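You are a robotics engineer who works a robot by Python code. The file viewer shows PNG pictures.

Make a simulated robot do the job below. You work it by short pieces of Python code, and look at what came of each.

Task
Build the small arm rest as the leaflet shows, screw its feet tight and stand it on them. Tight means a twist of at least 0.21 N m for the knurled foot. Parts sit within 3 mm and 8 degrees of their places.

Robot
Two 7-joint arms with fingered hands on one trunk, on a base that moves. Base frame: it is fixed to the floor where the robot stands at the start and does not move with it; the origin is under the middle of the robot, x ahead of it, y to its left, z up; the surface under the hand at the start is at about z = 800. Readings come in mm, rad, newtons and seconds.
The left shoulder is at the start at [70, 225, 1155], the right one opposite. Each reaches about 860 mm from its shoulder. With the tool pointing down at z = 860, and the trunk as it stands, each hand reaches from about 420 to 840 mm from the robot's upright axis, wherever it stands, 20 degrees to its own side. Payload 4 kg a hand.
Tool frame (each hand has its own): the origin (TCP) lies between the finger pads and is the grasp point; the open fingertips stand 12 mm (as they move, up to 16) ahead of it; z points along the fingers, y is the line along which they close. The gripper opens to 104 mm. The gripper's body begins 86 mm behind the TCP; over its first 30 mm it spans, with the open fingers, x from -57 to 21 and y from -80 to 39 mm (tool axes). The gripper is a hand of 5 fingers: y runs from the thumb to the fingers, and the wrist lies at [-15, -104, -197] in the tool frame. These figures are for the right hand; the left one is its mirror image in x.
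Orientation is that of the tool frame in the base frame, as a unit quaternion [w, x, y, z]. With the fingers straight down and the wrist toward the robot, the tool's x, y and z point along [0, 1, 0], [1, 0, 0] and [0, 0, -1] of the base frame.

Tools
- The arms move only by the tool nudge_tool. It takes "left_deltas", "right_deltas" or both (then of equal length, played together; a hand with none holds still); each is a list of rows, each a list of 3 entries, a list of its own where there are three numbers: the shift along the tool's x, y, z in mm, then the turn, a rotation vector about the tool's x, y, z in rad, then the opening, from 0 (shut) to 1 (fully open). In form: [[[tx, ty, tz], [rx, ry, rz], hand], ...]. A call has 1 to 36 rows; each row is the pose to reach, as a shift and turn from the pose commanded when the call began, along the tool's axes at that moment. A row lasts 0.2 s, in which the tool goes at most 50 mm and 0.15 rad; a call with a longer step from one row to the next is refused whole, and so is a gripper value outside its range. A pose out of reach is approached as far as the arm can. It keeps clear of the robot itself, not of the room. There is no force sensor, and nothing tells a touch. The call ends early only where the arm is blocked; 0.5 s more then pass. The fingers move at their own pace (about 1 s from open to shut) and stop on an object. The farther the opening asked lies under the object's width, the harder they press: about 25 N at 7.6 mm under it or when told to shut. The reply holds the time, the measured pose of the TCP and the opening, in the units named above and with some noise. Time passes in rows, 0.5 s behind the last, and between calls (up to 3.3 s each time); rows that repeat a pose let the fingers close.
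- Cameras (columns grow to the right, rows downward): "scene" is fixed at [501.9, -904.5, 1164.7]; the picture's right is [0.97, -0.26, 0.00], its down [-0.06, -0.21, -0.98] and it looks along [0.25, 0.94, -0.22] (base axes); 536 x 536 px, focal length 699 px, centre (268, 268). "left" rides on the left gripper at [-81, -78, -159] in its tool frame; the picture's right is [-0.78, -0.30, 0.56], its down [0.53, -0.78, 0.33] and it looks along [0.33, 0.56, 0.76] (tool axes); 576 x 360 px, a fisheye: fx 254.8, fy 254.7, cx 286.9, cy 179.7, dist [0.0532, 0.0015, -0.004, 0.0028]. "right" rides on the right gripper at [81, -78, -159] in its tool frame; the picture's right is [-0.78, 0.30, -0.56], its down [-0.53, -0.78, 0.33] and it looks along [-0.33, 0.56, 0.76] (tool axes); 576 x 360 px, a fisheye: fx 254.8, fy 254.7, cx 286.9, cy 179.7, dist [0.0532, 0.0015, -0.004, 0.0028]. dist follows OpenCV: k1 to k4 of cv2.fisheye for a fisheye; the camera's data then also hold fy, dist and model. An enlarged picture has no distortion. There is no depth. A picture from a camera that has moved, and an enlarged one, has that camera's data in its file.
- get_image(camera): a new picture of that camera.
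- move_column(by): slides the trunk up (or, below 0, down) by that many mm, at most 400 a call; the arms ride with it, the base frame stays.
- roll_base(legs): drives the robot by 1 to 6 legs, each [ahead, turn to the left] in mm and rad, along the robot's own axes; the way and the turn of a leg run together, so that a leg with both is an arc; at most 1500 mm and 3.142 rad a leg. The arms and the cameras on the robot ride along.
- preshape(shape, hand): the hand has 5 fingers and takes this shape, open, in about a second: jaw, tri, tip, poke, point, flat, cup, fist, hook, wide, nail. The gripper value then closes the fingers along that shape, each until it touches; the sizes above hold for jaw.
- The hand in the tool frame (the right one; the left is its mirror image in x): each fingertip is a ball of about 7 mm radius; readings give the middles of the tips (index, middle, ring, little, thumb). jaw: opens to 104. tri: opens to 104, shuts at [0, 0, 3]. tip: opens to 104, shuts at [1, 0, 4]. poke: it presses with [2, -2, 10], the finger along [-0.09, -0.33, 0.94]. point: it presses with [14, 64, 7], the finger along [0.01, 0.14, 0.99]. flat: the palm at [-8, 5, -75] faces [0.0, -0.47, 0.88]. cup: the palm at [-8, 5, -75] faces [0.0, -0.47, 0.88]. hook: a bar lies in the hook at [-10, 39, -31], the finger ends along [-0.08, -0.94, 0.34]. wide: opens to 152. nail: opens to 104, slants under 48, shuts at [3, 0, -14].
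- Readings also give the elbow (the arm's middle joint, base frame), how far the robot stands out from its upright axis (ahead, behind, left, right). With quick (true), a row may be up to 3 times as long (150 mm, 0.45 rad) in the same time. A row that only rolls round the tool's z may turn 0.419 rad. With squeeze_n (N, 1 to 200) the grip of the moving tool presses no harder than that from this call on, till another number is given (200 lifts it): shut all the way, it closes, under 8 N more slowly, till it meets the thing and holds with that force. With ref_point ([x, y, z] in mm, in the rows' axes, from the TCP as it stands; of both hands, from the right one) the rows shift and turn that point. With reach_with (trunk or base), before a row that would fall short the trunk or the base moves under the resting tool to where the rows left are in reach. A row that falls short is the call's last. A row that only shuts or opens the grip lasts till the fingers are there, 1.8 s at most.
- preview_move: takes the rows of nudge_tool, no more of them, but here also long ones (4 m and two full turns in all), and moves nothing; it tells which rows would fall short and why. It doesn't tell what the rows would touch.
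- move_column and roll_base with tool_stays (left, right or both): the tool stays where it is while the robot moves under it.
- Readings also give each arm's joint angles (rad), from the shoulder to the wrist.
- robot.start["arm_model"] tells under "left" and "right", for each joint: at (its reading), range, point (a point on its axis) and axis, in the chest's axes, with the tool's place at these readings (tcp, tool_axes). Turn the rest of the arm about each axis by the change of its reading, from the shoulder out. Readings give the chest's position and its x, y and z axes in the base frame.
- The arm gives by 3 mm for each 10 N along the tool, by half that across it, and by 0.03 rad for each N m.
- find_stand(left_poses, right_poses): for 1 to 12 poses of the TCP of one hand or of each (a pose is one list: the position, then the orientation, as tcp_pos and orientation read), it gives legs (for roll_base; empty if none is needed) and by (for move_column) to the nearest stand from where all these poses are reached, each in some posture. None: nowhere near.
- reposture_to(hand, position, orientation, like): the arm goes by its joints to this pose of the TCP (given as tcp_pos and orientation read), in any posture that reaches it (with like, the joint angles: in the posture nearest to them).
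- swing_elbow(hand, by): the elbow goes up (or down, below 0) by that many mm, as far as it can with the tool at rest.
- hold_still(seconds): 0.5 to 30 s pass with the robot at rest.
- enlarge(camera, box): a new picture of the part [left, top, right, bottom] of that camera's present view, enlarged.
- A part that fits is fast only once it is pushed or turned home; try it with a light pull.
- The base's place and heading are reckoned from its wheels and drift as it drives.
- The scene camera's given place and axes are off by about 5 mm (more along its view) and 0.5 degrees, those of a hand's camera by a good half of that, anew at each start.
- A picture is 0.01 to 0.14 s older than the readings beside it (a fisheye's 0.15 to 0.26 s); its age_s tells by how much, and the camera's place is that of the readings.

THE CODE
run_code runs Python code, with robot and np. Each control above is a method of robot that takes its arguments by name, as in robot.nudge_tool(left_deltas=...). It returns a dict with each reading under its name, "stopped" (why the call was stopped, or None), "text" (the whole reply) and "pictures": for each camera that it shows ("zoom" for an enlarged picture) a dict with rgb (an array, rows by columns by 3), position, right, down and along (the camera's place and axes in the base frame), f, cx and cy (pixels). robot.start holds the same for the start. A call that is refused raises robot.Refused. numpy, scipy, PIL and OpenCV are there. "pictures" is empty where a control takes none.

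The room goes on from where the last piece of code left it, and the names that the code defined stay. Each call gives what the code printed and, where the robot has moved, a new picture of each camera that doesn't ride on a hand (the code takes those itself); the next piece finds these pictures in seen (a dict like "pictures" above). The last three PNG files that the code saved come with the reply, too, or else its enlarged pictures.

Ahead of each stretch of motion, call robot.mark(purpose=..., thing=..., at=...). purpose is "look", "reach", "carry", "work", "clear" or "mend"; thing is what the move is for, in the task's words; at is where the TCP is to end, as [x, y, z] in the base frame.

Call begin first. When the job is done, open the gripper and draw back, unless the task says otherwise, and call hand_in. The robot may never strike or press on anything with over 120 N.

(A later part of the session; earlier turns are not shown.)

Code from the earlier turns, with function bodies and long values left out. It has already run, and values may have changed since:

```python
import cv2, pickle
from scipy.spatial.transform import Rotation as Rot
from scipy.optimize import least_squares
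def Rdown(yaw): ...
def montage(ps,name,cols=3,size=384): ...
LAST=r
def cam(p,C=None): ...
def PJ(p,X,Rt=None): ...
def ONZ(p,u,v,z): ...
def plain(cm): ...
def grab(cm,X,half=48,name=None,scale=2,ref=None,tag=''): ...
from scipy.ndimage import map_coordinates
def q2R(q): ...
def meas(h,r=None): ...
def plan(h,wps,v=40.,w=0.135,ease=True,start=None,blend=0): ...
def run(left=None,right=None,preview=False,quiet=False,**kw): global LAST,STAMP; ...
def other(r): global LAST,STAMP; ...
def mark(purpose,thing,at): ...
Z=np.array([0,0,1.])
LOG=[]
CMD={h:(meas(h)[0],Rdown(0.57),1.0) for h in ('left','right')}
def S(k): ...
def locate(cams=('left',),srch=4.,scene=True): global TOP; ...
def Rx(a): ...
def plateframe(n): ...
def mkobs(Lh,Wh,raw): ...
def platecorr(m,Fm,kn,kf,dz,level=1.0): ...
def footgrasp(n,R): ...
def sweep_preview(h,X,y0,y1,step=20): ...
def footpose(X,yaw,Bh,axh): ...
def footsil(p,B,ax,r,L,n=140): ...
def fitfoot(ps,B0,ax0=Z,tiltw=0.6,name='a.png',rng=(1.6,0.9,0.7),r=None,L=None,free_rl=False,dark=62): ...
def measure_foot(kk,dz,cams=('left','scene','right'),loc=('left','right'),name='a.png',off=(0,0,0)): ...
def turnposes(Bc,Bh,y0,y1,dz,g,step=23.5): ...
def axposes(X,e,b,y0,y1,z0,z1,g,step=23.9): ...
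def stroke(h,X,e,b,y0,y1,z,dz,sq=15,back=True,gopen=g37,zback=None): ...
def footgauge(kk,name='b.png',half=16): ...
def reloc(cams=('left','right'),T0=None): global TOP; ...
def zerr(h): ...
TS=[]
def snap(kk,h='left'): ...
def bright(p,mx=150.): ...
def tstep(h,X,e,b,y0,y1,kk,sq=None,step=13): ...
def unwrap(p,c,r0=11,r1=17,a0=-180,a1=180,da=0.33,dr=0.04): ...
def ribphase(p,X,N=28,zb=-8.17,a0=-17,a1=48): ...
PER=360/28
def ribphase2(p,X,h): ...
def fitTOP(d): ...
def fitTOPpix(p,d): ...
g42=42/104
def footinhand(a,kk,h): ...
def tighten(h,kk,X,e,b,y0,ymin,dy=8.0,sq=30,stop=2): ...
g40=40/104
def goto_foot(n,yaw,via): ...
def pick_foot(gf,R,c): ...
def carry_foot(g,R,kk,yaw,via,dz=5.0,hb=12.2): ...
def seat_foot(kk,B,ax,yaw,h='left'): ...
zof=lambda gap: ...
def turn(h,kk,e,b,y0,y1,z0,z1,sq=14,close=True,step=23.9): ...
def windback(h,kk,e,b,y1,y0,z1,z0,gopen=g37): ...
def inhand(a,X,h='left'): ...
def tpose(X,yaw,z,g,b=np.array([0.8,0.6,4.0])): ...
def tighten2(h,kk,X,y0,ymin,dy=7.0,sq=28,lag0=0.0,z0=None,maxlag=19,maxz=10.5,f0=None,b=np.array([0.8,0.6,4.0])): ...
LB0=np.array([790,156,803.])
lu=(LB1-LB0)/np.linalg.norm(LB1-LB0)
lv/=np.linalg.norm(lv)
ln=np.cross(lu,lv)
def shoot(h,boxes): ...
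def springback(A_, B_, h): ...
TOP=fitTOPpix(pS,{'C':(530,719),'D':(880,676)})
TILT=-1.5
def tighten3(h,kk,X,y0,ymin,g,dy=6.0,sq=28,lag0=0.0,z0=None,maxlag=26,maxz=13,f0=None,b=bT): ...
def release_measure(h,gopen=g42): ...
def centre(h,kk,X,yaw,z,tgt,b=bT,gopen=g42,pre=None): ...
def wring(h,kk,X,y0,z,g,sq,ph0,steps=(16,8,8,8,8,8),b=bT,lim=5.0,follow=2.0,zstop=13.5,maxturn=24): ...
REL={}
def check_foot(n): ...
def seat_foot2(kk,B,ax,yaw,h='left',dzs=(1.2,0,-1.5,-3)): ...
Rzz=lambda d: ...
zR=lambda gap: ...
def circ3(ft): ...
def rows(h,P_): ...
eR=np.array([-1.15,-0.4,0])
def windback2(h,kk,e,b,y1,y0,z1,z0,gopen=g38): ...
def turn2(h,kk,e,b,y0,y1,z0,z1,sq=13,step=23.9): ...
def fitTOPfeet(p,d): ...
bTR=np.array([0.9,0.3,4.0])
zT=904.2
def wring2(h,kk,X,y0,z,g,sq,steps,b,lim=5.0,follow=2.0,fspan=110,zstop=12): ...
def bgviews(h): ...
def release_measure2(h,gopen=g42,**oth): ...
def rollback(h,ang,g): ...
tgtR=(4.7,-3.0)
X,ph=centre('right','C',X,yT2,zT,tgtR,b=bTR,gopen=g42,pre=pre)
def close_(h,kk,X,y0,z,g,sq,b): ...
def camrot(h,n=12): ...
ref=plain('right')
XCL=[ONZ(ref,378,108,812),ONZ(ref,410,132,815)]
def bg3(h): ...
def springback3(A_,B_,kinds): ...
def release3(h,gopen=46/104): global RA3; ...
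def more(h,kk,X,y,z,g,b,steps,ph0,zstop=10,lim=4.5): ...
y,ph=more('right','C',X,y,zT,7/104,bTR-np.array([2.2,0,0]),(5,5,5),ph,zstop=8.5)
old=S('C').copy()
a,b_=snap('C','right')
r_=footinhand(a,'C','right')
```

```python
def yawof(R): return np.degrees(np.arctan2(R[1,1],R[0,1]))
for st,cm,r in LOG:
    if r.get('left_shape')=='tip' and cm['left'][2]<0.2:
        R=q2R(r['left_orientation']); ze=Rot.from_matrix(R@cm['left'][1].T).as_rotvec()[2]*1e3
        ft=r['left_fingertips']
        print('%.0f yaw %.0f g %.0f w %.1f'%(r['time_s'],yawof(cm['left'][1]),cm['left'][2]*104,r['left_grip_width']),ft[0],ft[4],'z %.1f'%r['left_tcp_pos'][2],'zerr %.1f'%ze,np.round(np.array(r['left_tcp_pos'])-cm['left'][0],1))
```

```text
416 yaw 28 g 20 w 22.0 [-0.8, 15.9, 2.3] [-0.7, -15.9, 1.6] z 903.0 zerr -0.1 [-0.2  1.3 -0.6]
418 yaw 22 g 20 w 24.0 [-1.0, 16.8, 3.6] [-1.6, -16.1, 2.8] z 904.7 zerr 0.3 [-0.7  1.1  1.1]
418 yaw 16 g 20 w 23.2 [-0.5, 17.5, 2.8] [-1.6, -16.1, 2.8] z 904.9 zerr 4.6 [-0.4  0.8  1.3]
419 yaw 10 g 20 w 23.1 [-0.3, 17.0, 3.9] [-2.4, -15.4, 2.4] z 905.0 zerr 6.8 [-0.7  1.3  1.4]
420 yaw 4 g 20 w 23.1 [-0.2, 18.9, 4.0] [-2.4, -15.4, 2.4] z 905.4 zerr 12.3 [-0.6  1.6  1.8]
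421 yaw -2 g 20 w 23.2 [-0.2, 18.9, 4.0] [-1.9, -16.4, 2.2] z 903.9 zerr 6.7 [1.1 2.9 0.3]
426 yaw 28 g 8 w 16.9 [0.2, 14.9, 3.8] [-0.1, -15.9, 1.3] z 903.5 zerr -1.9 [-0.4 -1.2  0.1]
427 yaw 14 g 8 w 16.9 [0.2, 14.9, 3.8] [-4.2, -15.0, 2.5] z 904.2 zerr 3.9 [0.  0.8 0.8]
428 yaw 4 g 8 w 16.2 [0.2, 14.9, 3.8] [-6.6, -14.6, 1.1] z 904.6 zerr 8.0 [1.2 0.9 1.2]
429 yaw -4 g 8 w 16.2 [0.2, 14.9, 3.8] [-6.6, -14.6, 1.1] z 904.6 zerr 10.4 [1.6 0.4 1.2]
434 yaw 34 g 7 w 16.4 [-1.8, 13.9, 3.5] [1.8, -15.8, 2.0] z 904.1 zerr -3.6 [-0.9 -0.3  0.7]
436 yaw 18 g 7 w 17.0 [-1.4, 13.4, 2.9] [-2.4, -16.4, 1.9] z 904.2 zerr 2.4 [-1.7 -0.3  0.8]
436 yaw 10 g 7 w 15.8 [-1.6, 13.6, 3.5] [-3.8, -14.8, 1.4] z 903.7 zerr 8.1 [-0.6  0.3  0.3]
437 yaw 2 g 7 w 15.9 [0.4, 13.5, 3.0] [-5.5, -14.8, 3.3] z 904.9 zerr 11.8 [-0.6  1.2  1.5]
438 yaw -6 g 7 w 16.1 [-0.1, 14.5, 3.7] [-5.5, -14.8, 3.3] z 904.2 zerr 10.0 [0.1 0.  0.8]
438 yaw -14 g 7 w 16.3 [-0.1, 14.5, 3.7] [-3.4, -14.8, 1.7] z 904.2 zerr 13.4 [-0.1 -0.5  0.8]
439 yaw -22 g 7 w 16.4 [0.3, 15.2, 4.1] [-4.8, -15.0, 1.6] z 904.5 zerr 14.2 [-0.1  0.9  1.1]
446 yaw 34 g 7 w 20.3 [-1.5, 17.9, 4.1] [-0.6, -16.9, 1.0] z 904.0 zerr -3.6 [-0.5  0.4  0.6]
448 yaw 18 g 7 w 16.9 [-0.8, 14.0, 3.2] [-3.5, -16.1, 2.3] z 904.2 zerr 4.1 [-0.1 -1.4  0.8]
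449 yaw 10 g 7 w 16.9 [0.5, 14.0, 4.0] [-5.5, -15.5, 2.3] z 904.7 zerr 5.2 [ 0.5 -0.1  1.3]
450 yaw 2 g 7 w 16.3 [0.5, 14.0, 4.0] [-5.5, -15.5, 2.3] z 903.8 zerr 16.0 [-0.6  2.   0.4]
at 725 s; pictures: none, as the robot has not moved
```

```python
X=S('C')-eR
pre=[tpose(X,yy,zT,44/104,bTR) for yy in (-15,-7,1,9,17,25)]
X,ph=centre('right','C',X,33,zT,tgtR,b=bTR,gopen=g42,pre=pre); print(X-S('C'))
z_open=zerr('right'); print('open zerr %.1f'%z_open)
gT=15/104
ph=close_('right','C',X,33,zT,gT,26,bTR)
y,ph=more('right','C',X,33,zT,gT,bTR-np.array([0.6,0,0]),(8,6),ph)
y,ph=more('right','C',X,y,zT,gT,bTR-np.array([1.2,0,0]),(6,6),ph,zstop=11)
montage([t['rgb'] for t in TS[-1]],'a.png',2,576)
```

```text
open: foot in hand [ 5.4 -3.4 10.1] phase 11.2
[0.58 0.74 0.  ]
open zerr -4.1
closed: zerr -6.8 [ 1.9 -0.8] [0.8, 14.5, 2.8] [2.5, -14.0, 2.2] 19.7 phase 6.6
yaw 25 step 8 turned 0.3 zerr 2.8 amp 0.19 rs 0.02 foot [ 0.7 -0.7] [0.8, 14.5, 2.8] [1.6, -15.8, 2.5] 18.4 [-1.1  0.1 -1.2]
yaw 19 step 6 turned 9.5 zerr -1.8 amp 0.19 rs 0.02 foot [ 1.1 -1.6] [0.0, 13.4, 2.8] [-1.9, -14.2, 2.1] 17.0 [ 0.8  0.4 -0.5]
yaw 13 step 6 turned 2.3 zerr -1.5 amp 0.19 rs 0.02 foot [-2.7 -0.5] [1.3, 14.0, 3.1] [-0.4, -16.2, 3.3] 14.3 [-0.3  0.7  0.6]
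yaw 7 step 6 turned 5.7 zerr -1.8 amp 0.19 rs 0.02 foot [-1.8 -1.9] [0.8, 15.7, 3.8] [-1.4, -15.7, 3.4] 14.2 [-0.4 -1.2  0.9]
at 733 s; pictures: scene, a.png
```

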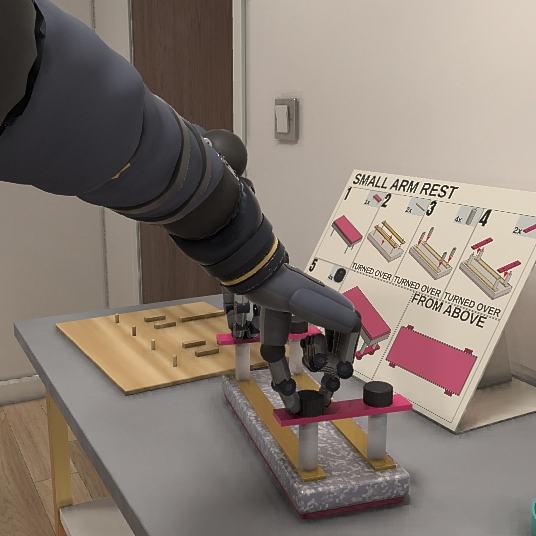

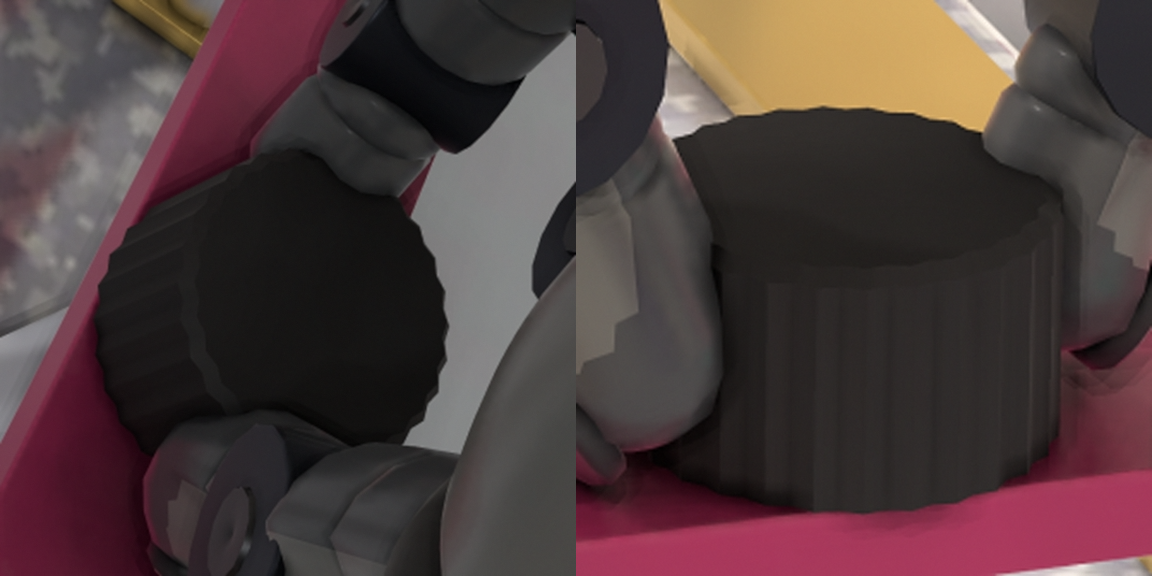

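```python
y,ph=more('right','C',X,y,zT,gT,bTR-np.array([1.2,0,0]),(6,6,6,6,6),ph,zstop=10)
montage([t[1]['rgb'] for t in TS[-4:]],'a.png',2,576); print(LAST['left_fingertips'])
```

```text
yaw 1 step 6 turned 1.4 zerr -3.3 amp 0.19 rs 0.02 foot [-2.5 -2.8] [0.9, 13.7, 4.2] [-3.8, -19.0, 3.6] 13.6 [0.5 1.6 0.9]
yaw -5 step 6 turned 3.6 zerr -1.8 amp 0.19 rs 0.02 foot [-2.9 -2.9] [1.1, 15.8, 3.6] [-2.7, -17.5, 4.3] 13.8 [-0.6  0.3  1. ]
yaw -11 step 6 turned 1.8 zerr 0.6 amp 0.19 rs 0.02 foot [-4.1 -3.1] [0.7, 13.2, 4.0] [-5.0, -18.8, 4.0] 12.0 [-1.1  0.7  0.8]
yaw -17 step 6 turned -0.6 zerr -4.4 amp 0.18 rs 0.02 foot [ 4.1 -2.9] [0.1, 14.1, 4.2] [-2.2, -15.5, 2.5] 12.5 [-1.8 -1.1  0.1]
yaw -23 step 6 turned -0.2 zerr -1.7 amp 0.19 rs 0.02 foot [ 2.9 -0.2] [1.4, 15.4, 4.3] [-2.9, -15.5, 3.1] 12.9 [-0.5 -0.6  0.5]
[[-8.5, 13.9, 5.2], [9.3, 14.9, 4.2], [25.2, -7.4, -56.5], [37.6, -7.4, -62.4], [-0.9, -19.8, 3.8]]
at 742 s; pictures: scene, a.png
```

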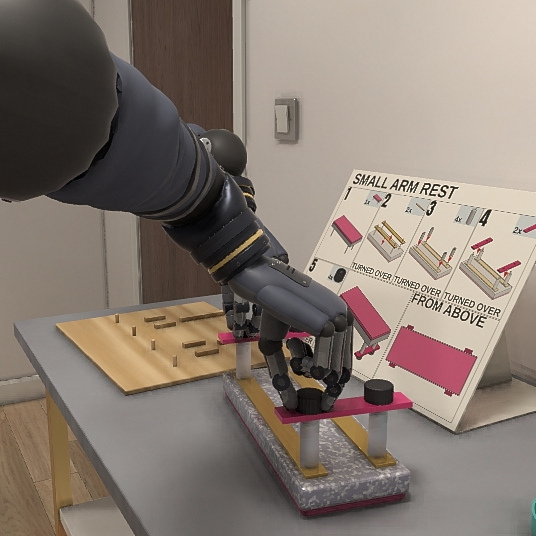

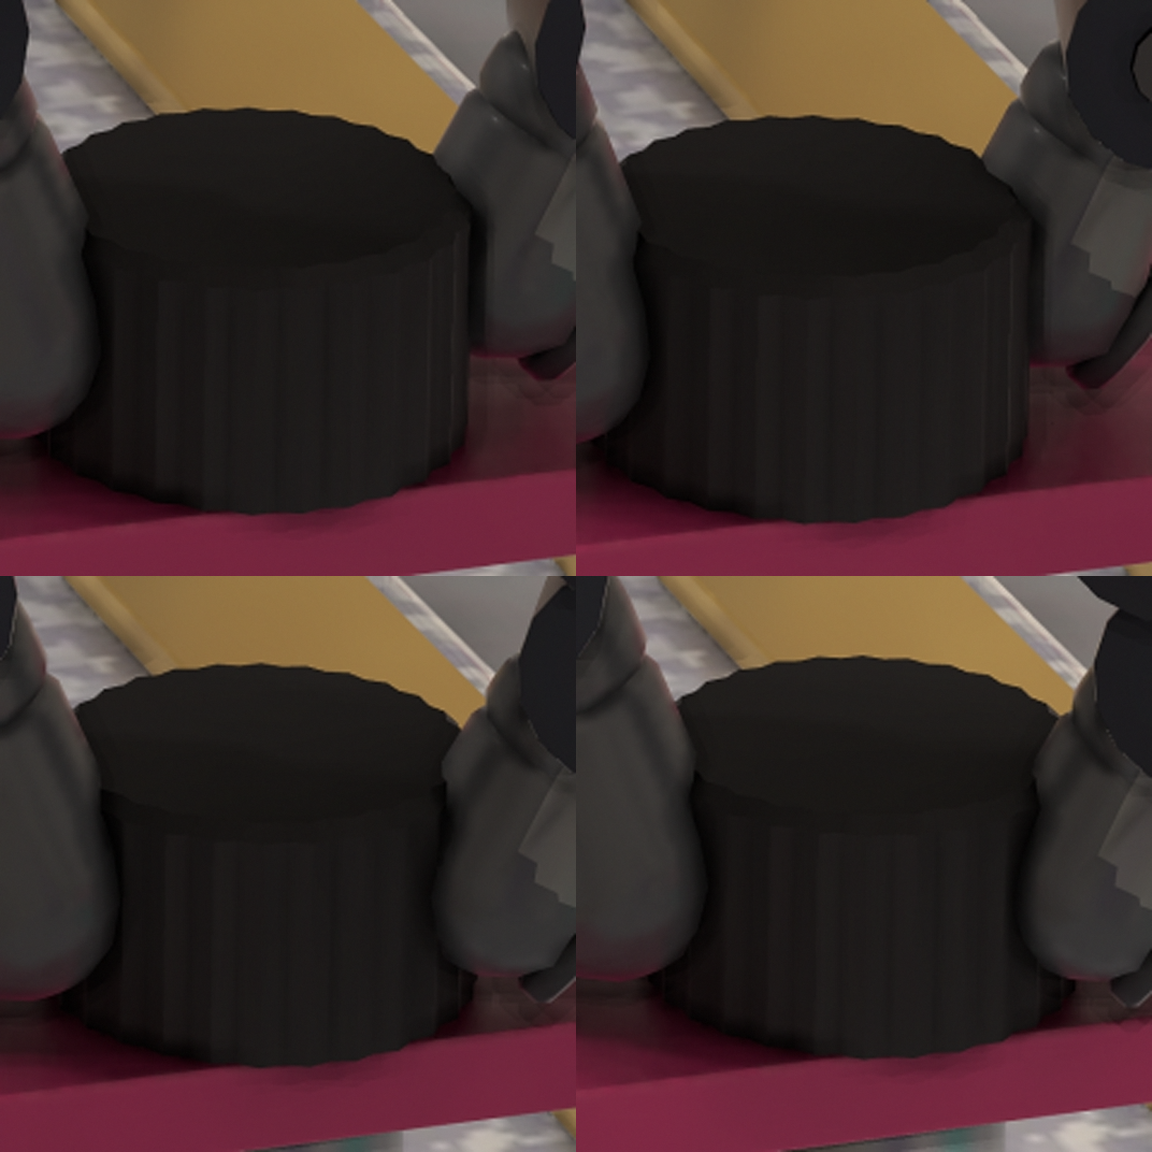

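```python
x=release3('right')
old=S('C').copy(); locate(('left',),srch=7); print(S('C')-old)
a,b_=snap('C','right'); r_=footinhand(a,'C','right'); print(r_,'rel',(r_[0]-np.degrees(TOP[2]))%PER)
ims=[]
for k in 'BCD':
    p=grab('scene',S(k),17); im=(255*np.clip(p['rgb']/140.,0,1)**0.7).astype(np.uint8); ims.append(im)
montage(ims+[plain('scene')['rgb']],'a.png',2,576); print(LAST['left_fingertips'],LAST['time_s'])
```

```text
5 reading before/after -1.7 -0.0
n 25 53 cam shift [ 0.07  0.01 -1.49] rot mrad [ 0.8 -1.2 -0.6] sd [0.39 0.69 0.15] res 0.13
tcp shift [ 0.19  0.11 -1.52] torque 0.02
top [  1.16  -2.74 232.24] n {'scene': 5, 'left': 8} rms 0.99 cam [ 1.24 -2.42 -0.01 -0.34 -1.39 -0.87]
[0.01 4.   0.  ]
(np.float64(8.837469974542854), np.float64(0.18103775619998685), np.float64(0.027106823427666092), array([ 7.9 , -4.08,  9.87])) rel 8.388443395227869
[[-8.7, 13.6, 4.0], [9.0, 13.4, 4.0], [25.2, -6.9, -56.2], [37.6, -7.4, -62.4], [-0.8, -16.7, 3.3]] 749.5
at 749 s; pictures: scene, a.png
```

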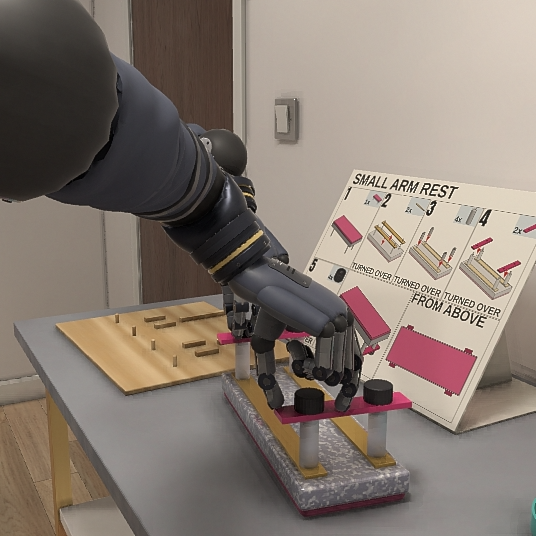

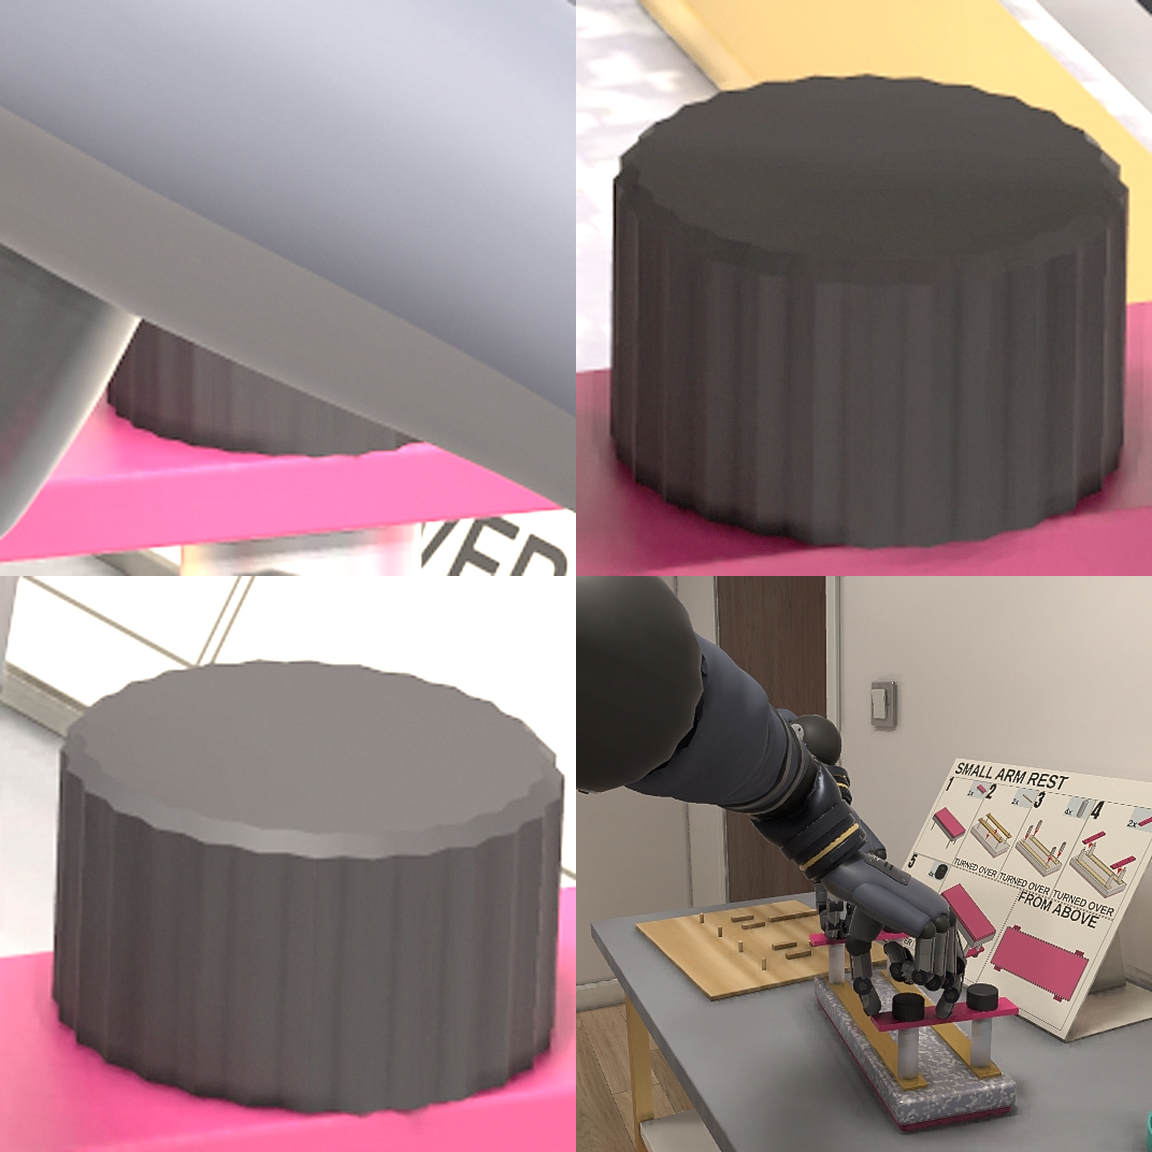

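```python
def footheight(kk,p=None,dbg=None,c0=None):
    X=S(kk) if c0 is None else c0
    p=p or grab('scene',X,17); R_,t_=cam(p); rgb=p['rgb'].astype(np.float32)
    Gm=cv2.GaussianBlur(rgb.max(2),(0,0),1.0); Ch=cv2.GaussianBlur((rgb[...,0]-rgb[...,1])/(rgb.sum(2)/3+15),(0,0),1.0)
    c=np.array([X[0],X[1],892.3]); v=t_-c; az=np.arctan2(v[1],v[0]); dbgp=[]
    def prof(I,P): uv=PJ(p,P.reshape(-1,3)).reshape(P.shape[:-1]+(2,)); return map_coordinates(I,[uv[...,1]-.5,uv[...,0]-.5],order=1,mode='nearest'),uv
    def edge(I,uv,tt,lo):
        out=[];pts=[]
        for row,u in zip(I,uv):
            d=np.gradient(row); j=int(np.argmax(d)); k=max(6,int(0.45/(tt[1]-tt[0])))
            a=row[max(0,j-2*k):max(1,j-k)].mean(); b=row[min(len(row)-1,j+k):j+2*k+1].mean()
            if b-a<lo or j<k or j>len(row)-k-1: out.append(np.nan); continue
            seg=np.clip((row[j-k:j+k+1]-a)/(b-a),0,1); jj=j+k+0.5-seg.sum(); out.append(np.interp(jj,np.arange(len(tt)),tt)); pts.append(u[int(round(jj))])
        return np.array(out),pts
    # bottom arc: search along z (picture's vertical), solve centre
    for it in range(3):
        th=az+np.radians(np.arange(-62,62.1,0.75)); tt=np.arange(-2.5,2.5,0.03) if it==0 else np.arange(-1.4,1.4,0.02)
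        ring=c+13.75*np.c_[np.cos(th),np.sin(th),0*th]
        I,uv=prof(Ch,ring[:,None]-tt[None,:,None]*Z); e,pts=edge(I,uv,tt,0.15); ok=~np.isnan(e)
        Q=ring[ok]-e[ok,None]*Z; Q=t_+(Q-t_)*((892.3-t_[2])/(Q[:,2]-t_[2]))[:,None]
        a_=np.arctan2(Q[:,1]-c[1],Q[:,0]-c[0]); r=np.hypot(Q[:,0]-c[0],Q[:,1]-c[1]); w=np.ones(len(r))
        A_=np.c_[np.cos(a_),np.sin(a_),np.cos(28*a_),np.sin(28*a_)]
        for k in range(8):
            co=np.linalg.lstsq(A_*w[:,None],(r-13.75)*w,rcond=None)[0]; ee=r-13.75-A_@co; w=1/np.sqrt(1+(ee/0.1)**2)
        c[:2]+=co[:2]
    dbgp+=pts; phb=np.degrees(np.arctan2(co[3],co[2]))/28%PER; rb=np.median(np.abs(ee))
    th=az+np.pi+np.radians(np.arange(-55,55.1,0.75)); tt=np.arange(-1.8,1.8,0.02)
    ring=c+13.1*np.c_[np.cos(th),np.sin(th),0*th]+15.3*Z
    I,uv=prof(Gm,ring[:,None]+tt[None,:,None]*Z); e,pts=edge(I,uv,tt,20); ok=~np.isnan(e); dbgp+=pts
    A_=np.c_[np.ones(ok.sum()),np.cos(28*th[ok]),np.sin(28*th[ok])]; w=np.ones(ok.sum())
    for k in range(8):
        co=np.linalg.lstsq(A_*w[:,None],e[ok]*w,rcond=None)[0]; ee=e[ok]-A_@co; w=1/np.sqrt(1+(ee/0.05)**2)
    pht=np.degrees(np.arctan2(co[2],co[1]))/28%PER
    print(kk,'height %.3f'%(15.3+co[0]),'n',ok.sum(),'res %.3f %.3f'%(rb,np.median(np.abs(ee))),'centre',np.round(c[:2]-X[:2],2),'rel phase %.1f %.1f'%((phb-np.degrees(TOP[2]))%PER,(pht-np.degrees(TOP[2]))%PER))
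    im=(255*np.clip(p['rgb']/140.,0,1)**0.7).astype(np.uint8).copy()
    for u,v in dbgp: cv2.circle(im,(int(u*8),int(v*8)),6,(0,255,0),-1,cv2.LINE_AA,3)
    return 15.3+co[0],im,c
ims=[footheight(k)[1] for k in 'CD']; montage(ims,'a.png',2,576)
```

```text
C height 15.756 n 147 res 0.042 0.020 centre [-0.3  -0.62] rel phase 8.6 8.7
D height 15.786 n 147 res 0.018 0.023 centre [ 0.06 -0.39] rel phase 2.9 3.4
at 749 s; pictures: a.png
```

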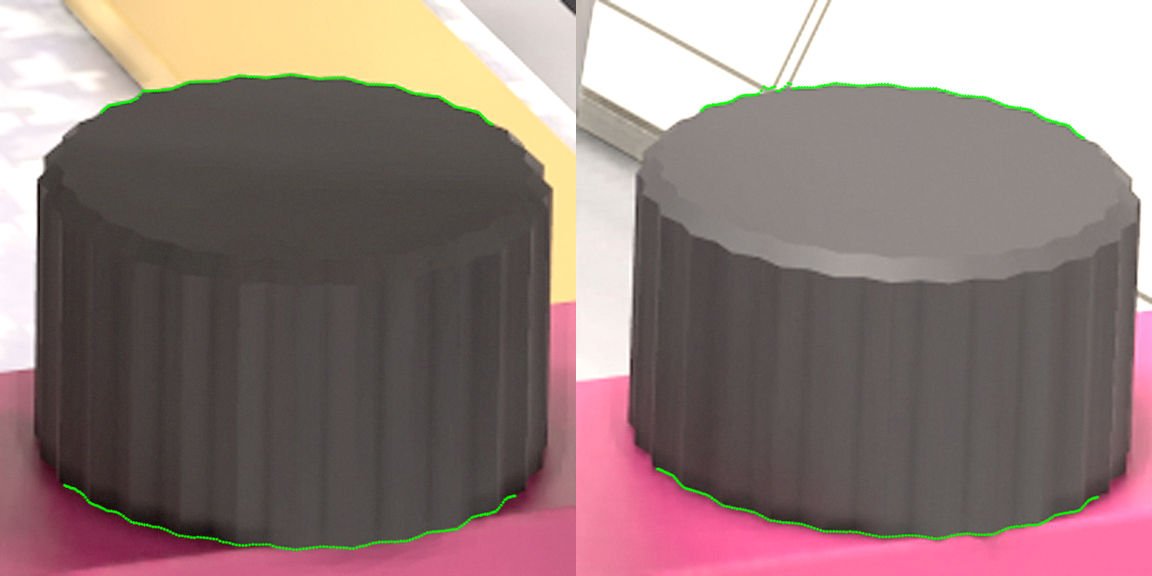

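```python
pcL,RcL,_=CMD['left']
u=S('B')-S('A'); yawT=np.degrees(np.arctan2(u[1],u[0])); M=(S('A')+S('B'))/2; M2=(S('C')+S('D'))/2; lng=(M2-M)/np.linalg.norm(M2-M)
Ppress=M+lng*92; Ppress[2]=832.3; RP=Rdown(-90+yawT); print(yawT,Ppress)
mark('reach','top',Ppress+Z*10)
hov=Ppress+np.array([3,4,0])-lng*20; hov[2]=945
P_=[(pcL,RcL,g40)]+plan('left',[(pcL+Z*30,RcL,g42,16),(hov,RP,g42)],v=30,blend=0.7,start=(pcL,RcL,g40))
r=robot.preview_move(left_deltas=rows('left',P_+[(Ppress+Z*2,RP,0.4)])); print(r['text'].split('\n')[0][:300])
run(left=P_)
r=other(robot.preshape(shape='poke',hand='left')); CMD['left']=(CMD['left'][0],CMD['left'][1],1.0)
print(LAST['left_fingertips'],LAST['left_grip_width'])
locate(('left',),srch=6)
p=plain('scene'); montage([grab('scene',hov,110)['rgb'],plain('left')['rgb']],'a.png',2,576)
```

```text
3.1198956794377892 [ 720.92 -189.93  832.3 ]
every row is in reach
left tcp [ 720.1 -169.   946.6] err [-2.71 -3.04  1.6 ] rot err mrad [-6.1   3.83  5.53] grip 41.8 elbow [522.7, 168.6, 1154.8] chest z 1235.1 t 752.0
[[-2.1, 6.3, 5.7], [9.0, -2.3, -44.7], [24.9, -7.9, -49.4], [39.3, -8.3, -55.9], [-10.0, 0.2, -38.6]] 0.1
top [  1.21  -2.73 231.75] n {'scene': 5, 'left': 31} rms 0.71 cam [ 0.34 -2.79 -0.81  0.56 -0.24 -0.1 ]
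at 754 s; pictures: scene, a.png
```

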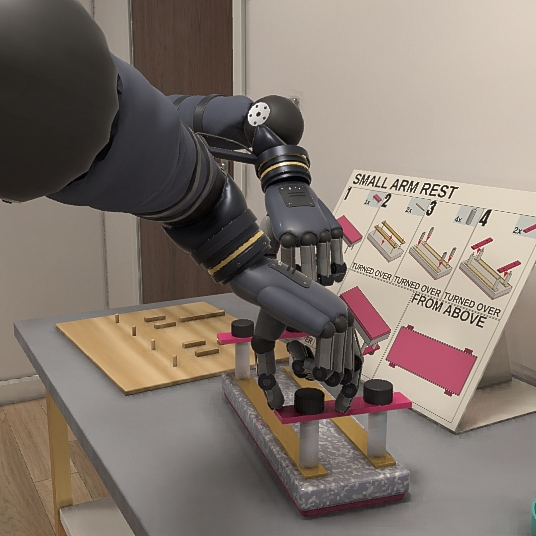

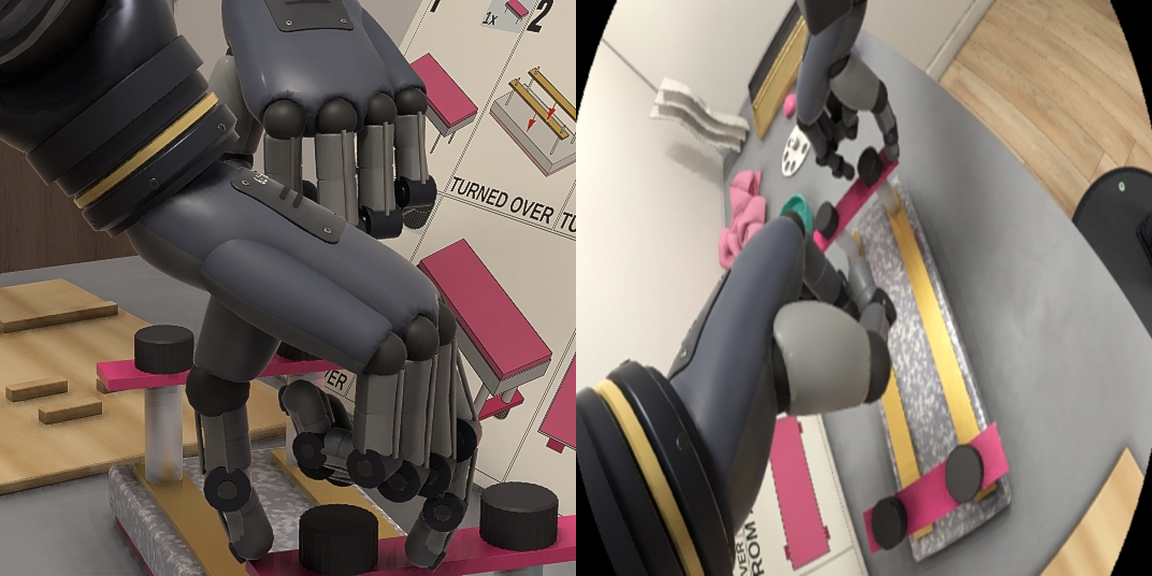

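```python
pP=Ppress-RP@np.array([-2.1,6.3,0])+np.array([3.0,5.0,0]); pP[2]=835.5
mark('work','top',pP)
P_=plan('left',[(pP+Z*45,RP,1.0),(pP+Z*11,RP,1.0,16),(pP,RP,1.0,4)],v=34,blend=0.6)
run(left=P_+[P_[-1]]*2)
print(LAST['left_fingertips'])
old=S('C').copy(); locate(('left',),srch=6); print(S('C')-old, LAST['time_s'])
montage([grab('left',Ppress,70)['rgb'],plain('left')['rgb']],'a.png',2,576)
```

```text
left tcp [ 723.5 -181.2  842.8] err [-2.17 -2.68  7.3 ] rot err mrad [-14.04   1.62  -0.47] grip 0.1 elbow [514.6, 133.0, 1104.7] chest z 1233.7 t 755.9
[[-2.4, -2.3, 2.0], [8.8, -4.1, -47.7], [25.3, -6.5, -54.8], [38.4, -9.4, -60.2], [-5.2, -3.4, -41.3]]
top [  1.11  -2.79 233.05] n {'scene': 4, 'left': 19} rms 0.53 cam [ 0.89 -1.5  -0.14  0.02 -0.71  0.56]
[ 0.05 -0.09  0.  ] 755.9
at 756 s; pictures: scene, a.png
```

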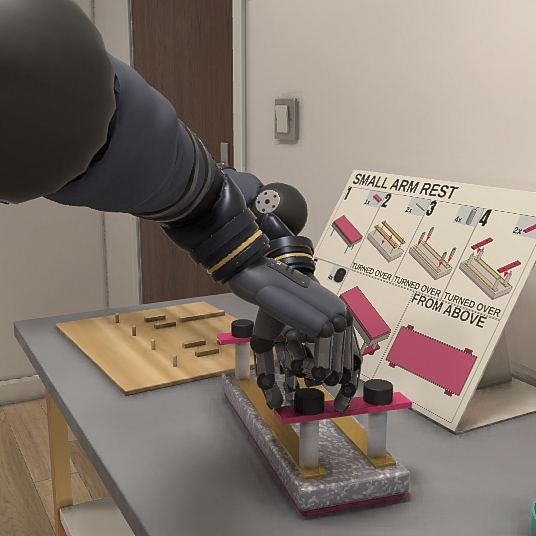

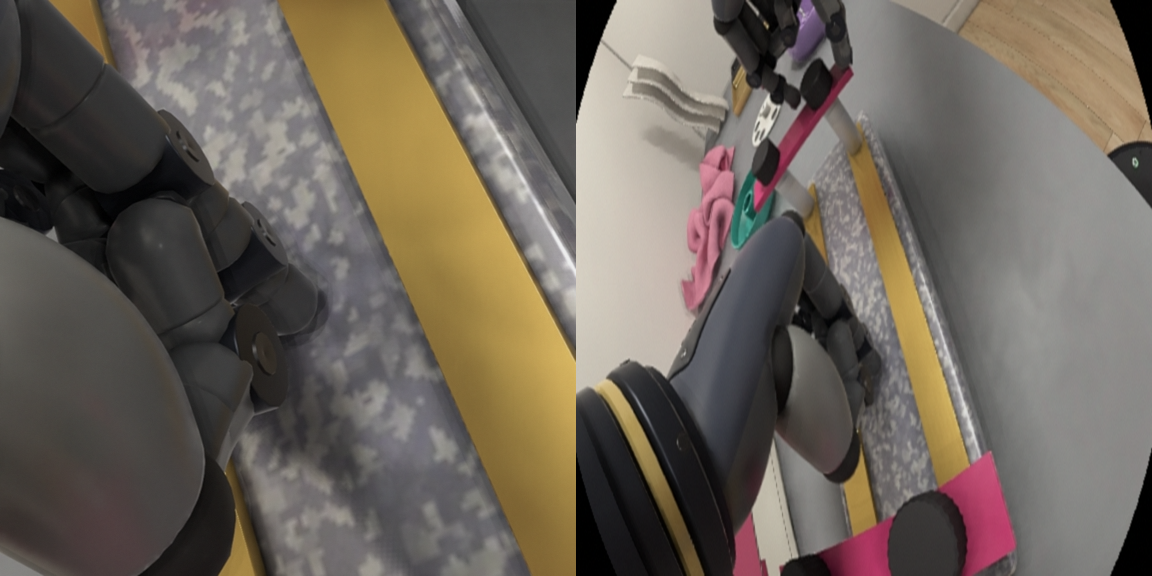

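```python
pP=pP-Z*3
X=S('C')-eR
pre=[tpose(X,yy,zT,44/104,bTR) for yy in (-23,-15,-7,1,9,17,25,33)]
mark('work','knurled foot',pre[-1][0])
run(left=[(pP+Z*1.5,RP,1.0),(pP,RP,1.0)],right=pre,quiet=True); print(np.round(meas('left')[0]-CMD['left'][0],1),LAST['left_fingertips'][0])
X,ph=centre('right','C',X,33,zT,tgtR,b=bTR,gopen=g42); print(X-S('C'))
z_open=zerr('right'); print('open zerr %.1f'%z_open)
gT=10/104
ph=close_('right','C',X,33,zT,gT,35,bTR)
y,ph=more('right','C',X,33,zT,gT,bTR-np.array([0.8,0,0]),(8,),ph)
y,ph=more('right','C',X,y,zT,gT,bTR-np.array([1.6,0,0]),(6,6,6),ph,zstop=11)
montage([t['rgb'] for t in TS[-1]],'a.png',2,576); print(LAST['time_s'])
```

```text
[-2.2 -3.6  9.7] [-1.9, -0.1, 2.8]
open: foot in hand [ 4.8 -3.1  9.2] phase 8.9
[1.07 0.44 0.  ]
open zerr 0.4
closed: zerr -4.1 [2.7 0.3] [1.3, 18.7, 3.1] [-1.3, -16.3, 1.9] 23.7 phase 9.5
yaw 25 step 8 turned 0.1 zerr -1.6 amp 0.19 rs 0.02 foot [ 0.4 -0. ] [2.3, 18.1, 3.4] [-1.9, -17.2, 2.7] 23.1 [ 0.3 -2.1 -0.3]
yaw 19 step 6 turned 0.0 zerr 2.1 amp 0.20 rs 0.02 foot [-0.2  0.1] [2.3, 18.1, 3.4] [-1.9, -17.2, 2.7] 22.5 [-0.  -1.9 -0.4]
yaw 13 step 6 turned 2.5 zerr 1.3 amp 0.19 rs 0.02 foot [-0.6 -0. ] [2.6, 16.6, 2.9] [-2.8, -16.3, 2.4] 22.6 [ 0.5 -1.7 -0.7]
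yaw 7 step 6 turned 10.6 zerr -1.9 amp 0.19 rs 0.02 foot [-1.8 -0.3] [-0.2, 14.7, 3.2] [0.9, -14.8, 2.0] 18.1 [ 0.4  1.4 -0.7]
764.7
at 765 s; pictures: scene, a.png
```

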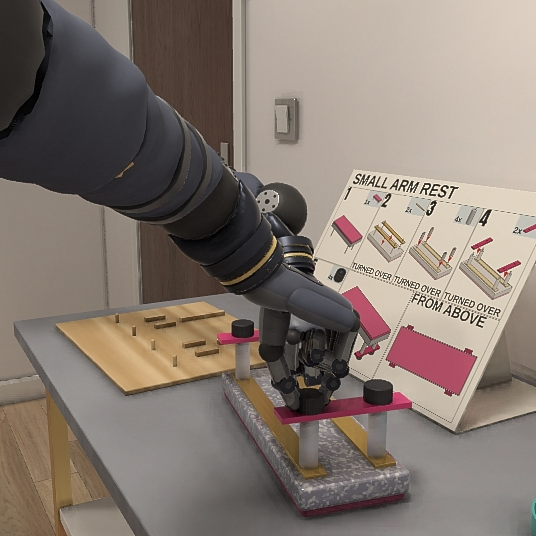

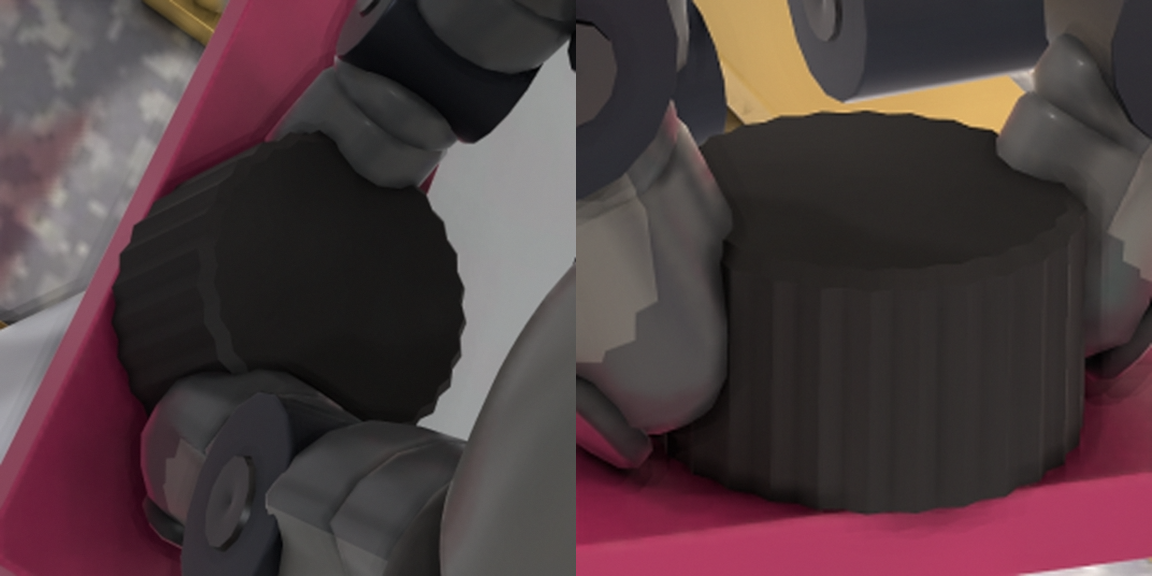

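```python
y,ph=more('right','C',X,y,zT,gT,bTR-np.array([1.6,0,0]),(6,6,6,6,6),ph,zstop=10)
montage([t['rgb'] for t in TS[-1]],'a.png',2,576); print(LAST['time_s'],LAST['left_fingertips'][0])
```

```text
yaw 1 step 6 turned 0.5 zerr -6.3 amp 0.19 rs 0.02 foot [-0.6 -0.6] [7.6, 12.9, 2.5] [2.5, -14.2, 1.6] 21.1 [ 0.3 -4.2 -0.7]
yaw -5 step 6 turned -0.0 zerr 3.7 amp 0.19 rs 0.02 foot [-2.5 -0.2] [-0.1, 13.3, 2.5] [-2.9, -13.9, 2.2] 16.0 [ 0.3  0.9 -0.1]
yaw -11 step 6 turned -0.1 zerr 7.9 amp 0.18 rs 0.02 foot [-2.3 -0.5] [2.2, 13.6, 3.1] [-2.7, -13.5, 2.0] 15.4 [-0.9  0.3 -0.4]
yaw -17 step 6 turned 4.2 zerr 11.4 amp 0.19 rs 0.02 foot [-2.  -0.7] [0.0, 14.4, 2.8] [-3.1, -15.0, 1.6] 15.7 [-0.7  0.2 -0.3]
enough
768.1 [-1.9, -0.1, 2.8]
at 768 s; pictures: scene, a.png
```

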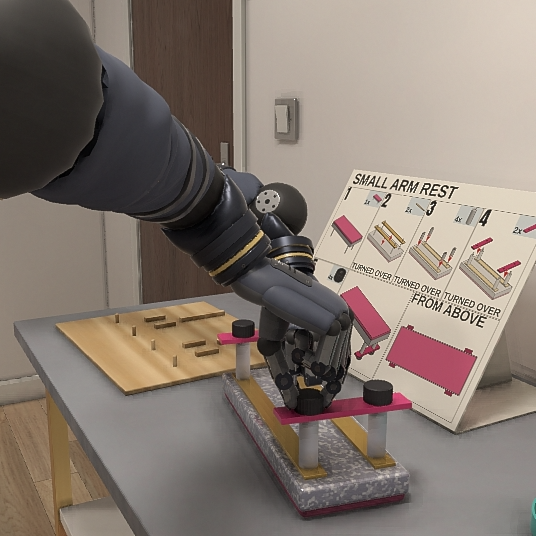

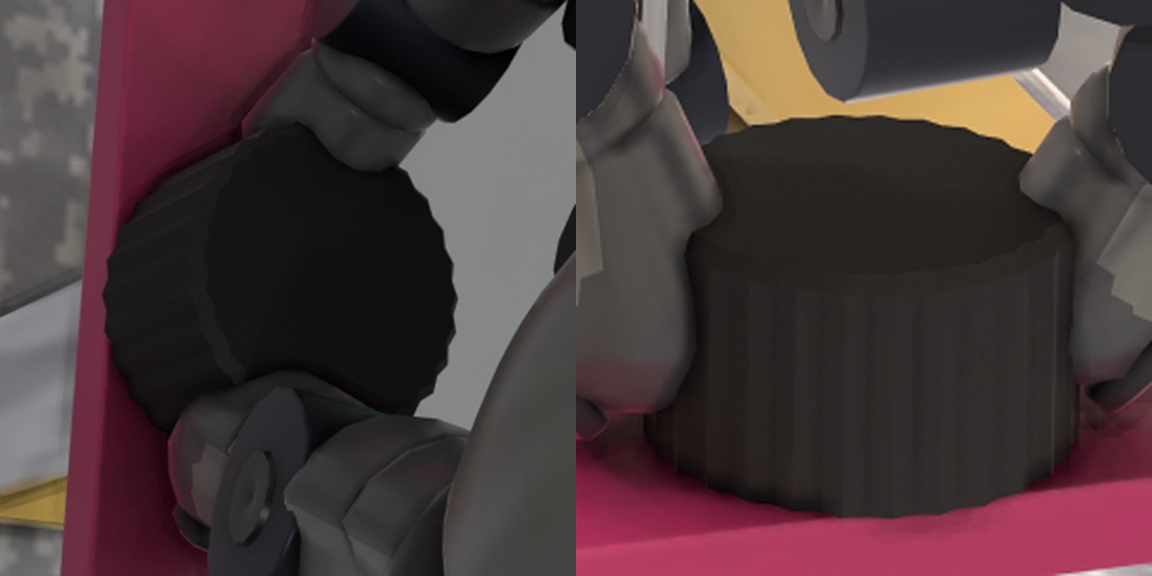

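```python
x=release3('right')
old=S('C').copy(); locate(('left',),srch=7); print(S('C')-old)
a,b_=snap('C','right'); r_=footinhand(a,'C','right'); print(r_,'rel',(r_[0]-np.degrees(TOP[2]))%PER)
ims=[footheight(k)[1] for k in 'ACD']; montage(ims,'a.png',2,576)
```

```text
4 reading before/after 11.4 1.4
n 15 101 cam shift [1.33 1.16 0.33] rot mrad [ -1.8   0.3 -12.3] sd [0.25 0.32 0.16] res 0.096
tcp shift [0.04 0.19 0.49] torque 0.41
top [  1.15  -3.7  226.82] n {'scene': 3, 'left': 20} rms 0.78 cam [ 0.45 -1.86 -1.3   0.87  0.12  0.41]
[-0.68 -0.73  0.  ]
(np.float64(4.149614108508463), np.float64(0.18515566535829361), np.float64(0.029832743521717567), array([ 2.43, -3.76,  9.84])) rel 4.010856991355027
A height 15.772 n 147 res 0.087 0.037 centre [-0.15 -1.34] rel phase 9.6 11.8
C height 15.695 n 129 res 0.064 0.021 centre [-0.29 -1.03] rel phase 3.3 4.2
D height 15.818 n 147 res 0.034 0.018 centre [ 0.01 -0.52] rel phase 3.1 3.2
at 770 s; pictures: scene, a.png
```

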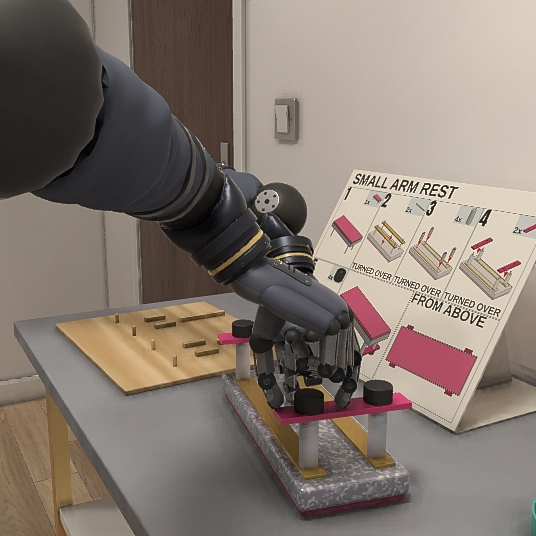

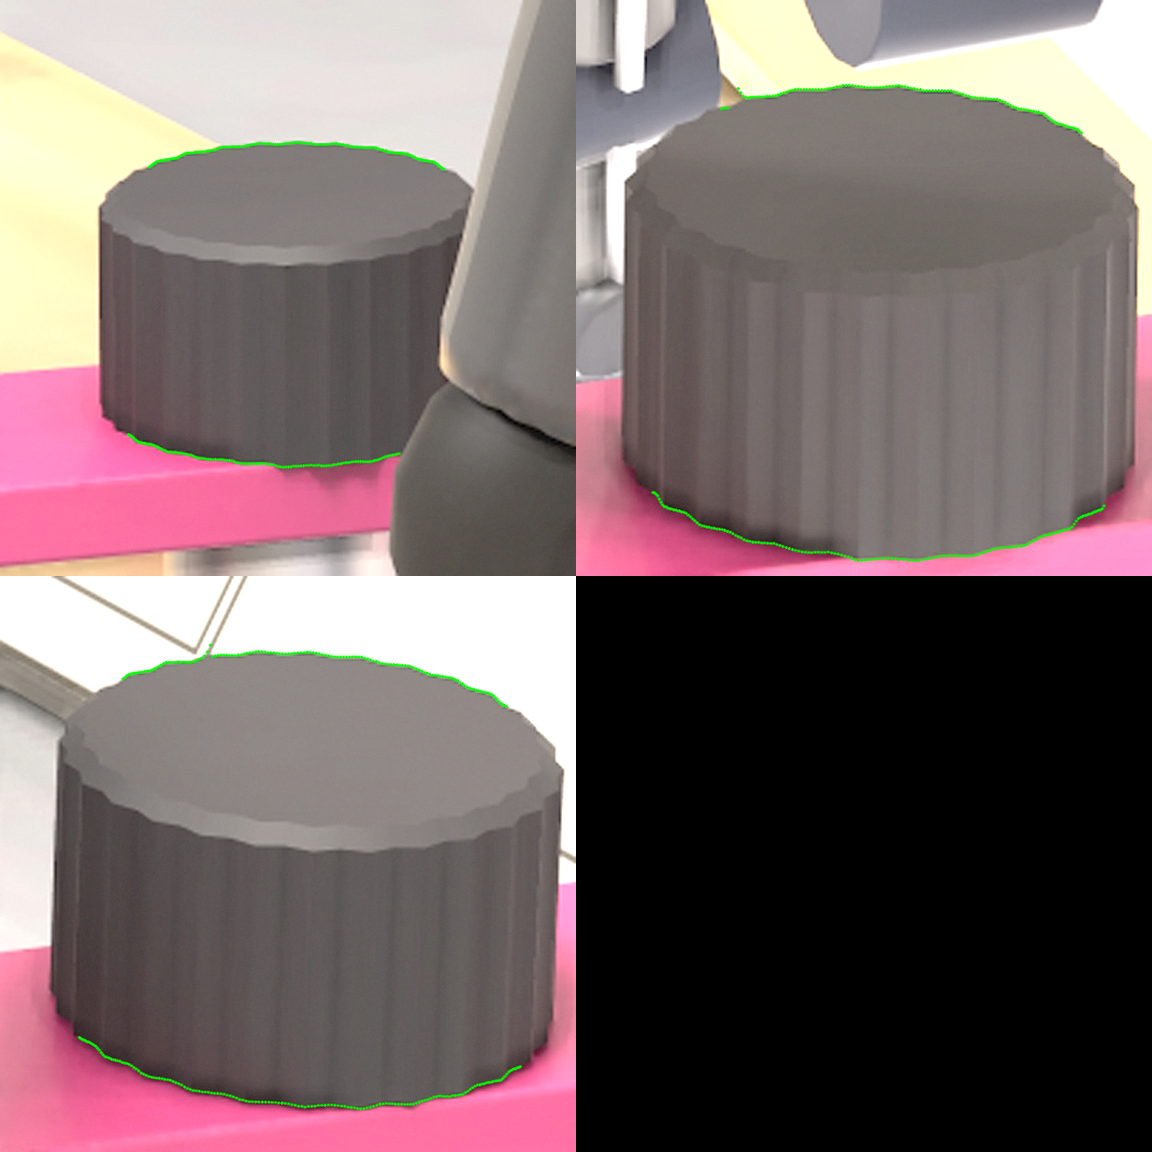

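```python
REL['C']=4.0
X=S('D')-eR; pc,Rc,_=CMD['right']
pD=tpose(X,0,zT,g42,bTR); yD=115
mark('reach','knurled foot',pD[0])
P_=plan('right',[(pc+Z*24,Rdown(-13)@Rx(TILT),g42,16),(pD[0]+Z*24,Rdown(-2)@Rx(TILT),g42,24),(pD[0],pD[1],g42,10)],v=24,blend=0.4)
P_+=[(pD[0],pD[1]@Rot.from_euler('z',-a,degrees=True).as_matrix(),g42) for a in (22.5,45,67.5,90,112)]
r=robot.preview_move(right_deltas=rows('right',P_+[tpose(X,y,zT,0,bTR) for y in (yD,90,60,30,0,-30)])); print(r['text'].split('\n')[0][:300])
assert 'every' in r['text']
X,ph=centre('right','D',X,yD,zT,tgtR,b=bTR,gopen=g42,pre=P_); print(X-S('D'),zerr('right'))
montage([t['rgb'] for t in TS[-1]],'a.png',2,576)
```

```text
every row is in reach
open: foot in hand [ 4.1 -3.7  9.6] phase 3.5
[1.84 0.12 0.  ] -2.6809681868500514
at 774 s; pictures: scene, a.png
```

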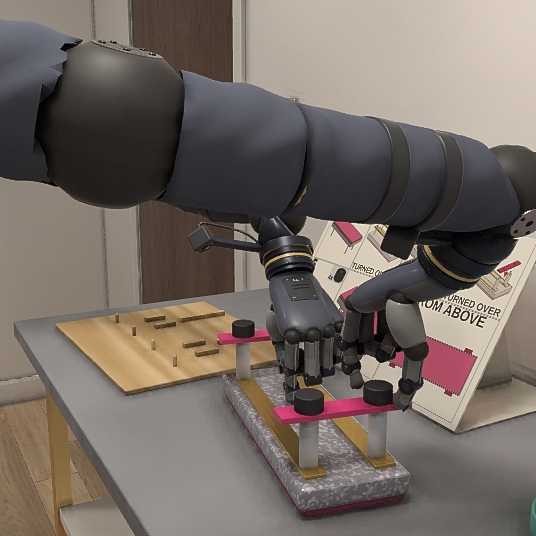

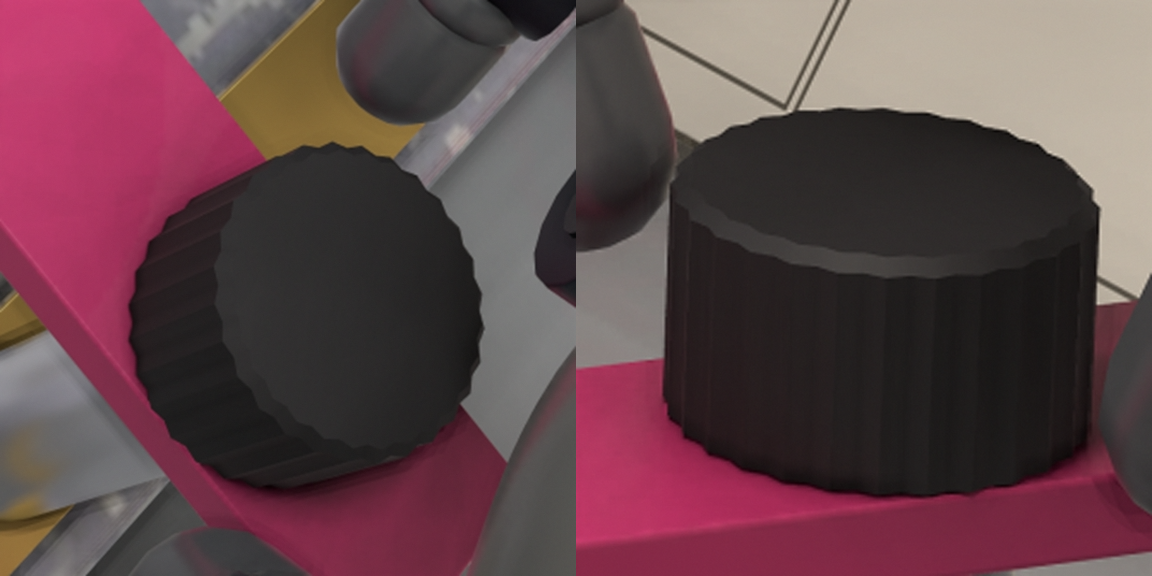

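```python
mark('work','knurled foot',pD[0])
X=S('D')-eR+np.array([0.3,0.1,0])
ph=close_('right','D',X,yD,zT,gT,35,bTR)
y,ph=more('right','D',X,yD,zT,gT,bTR-np.array([0.5,0,0]),(50,42),ph,zstop=10,lim=4)
print(y)
montage([t['rgb'] for t in TS[-1]],'a.png',2,576); print(LAST['time_s'],LAST['left_fingertips'][0])
```

```text
closed: zerr -2.7 [-1.  -0.6] [-0.1, 17.4, 4.2] [0.6, -17.8, 2.1] 20.9 phase 3.9
yaw 65 step 50 turned -1.1 zerr -3.1 amp 0.19 rs 0.02 foot [-0.9 -0.7] [-0.1, 17.4, 4.2] [-0.6, -17.7, 1.9] 20.8 [ 0.4 -0.7  0.2]
yaw 23 step 42 turned 7.4 zerr -2.8 amp 0.18 rs 0.02 foot [-0.1 -0.3] [0.6, 14.5, 3.9] [1.9, -15.8, 1.9] 17.2 [-0.4 -1.5  1.1]
23
780.3 [-1.5, 1.1, 3.1]
at 780 s; pictures: scene, a.png
```

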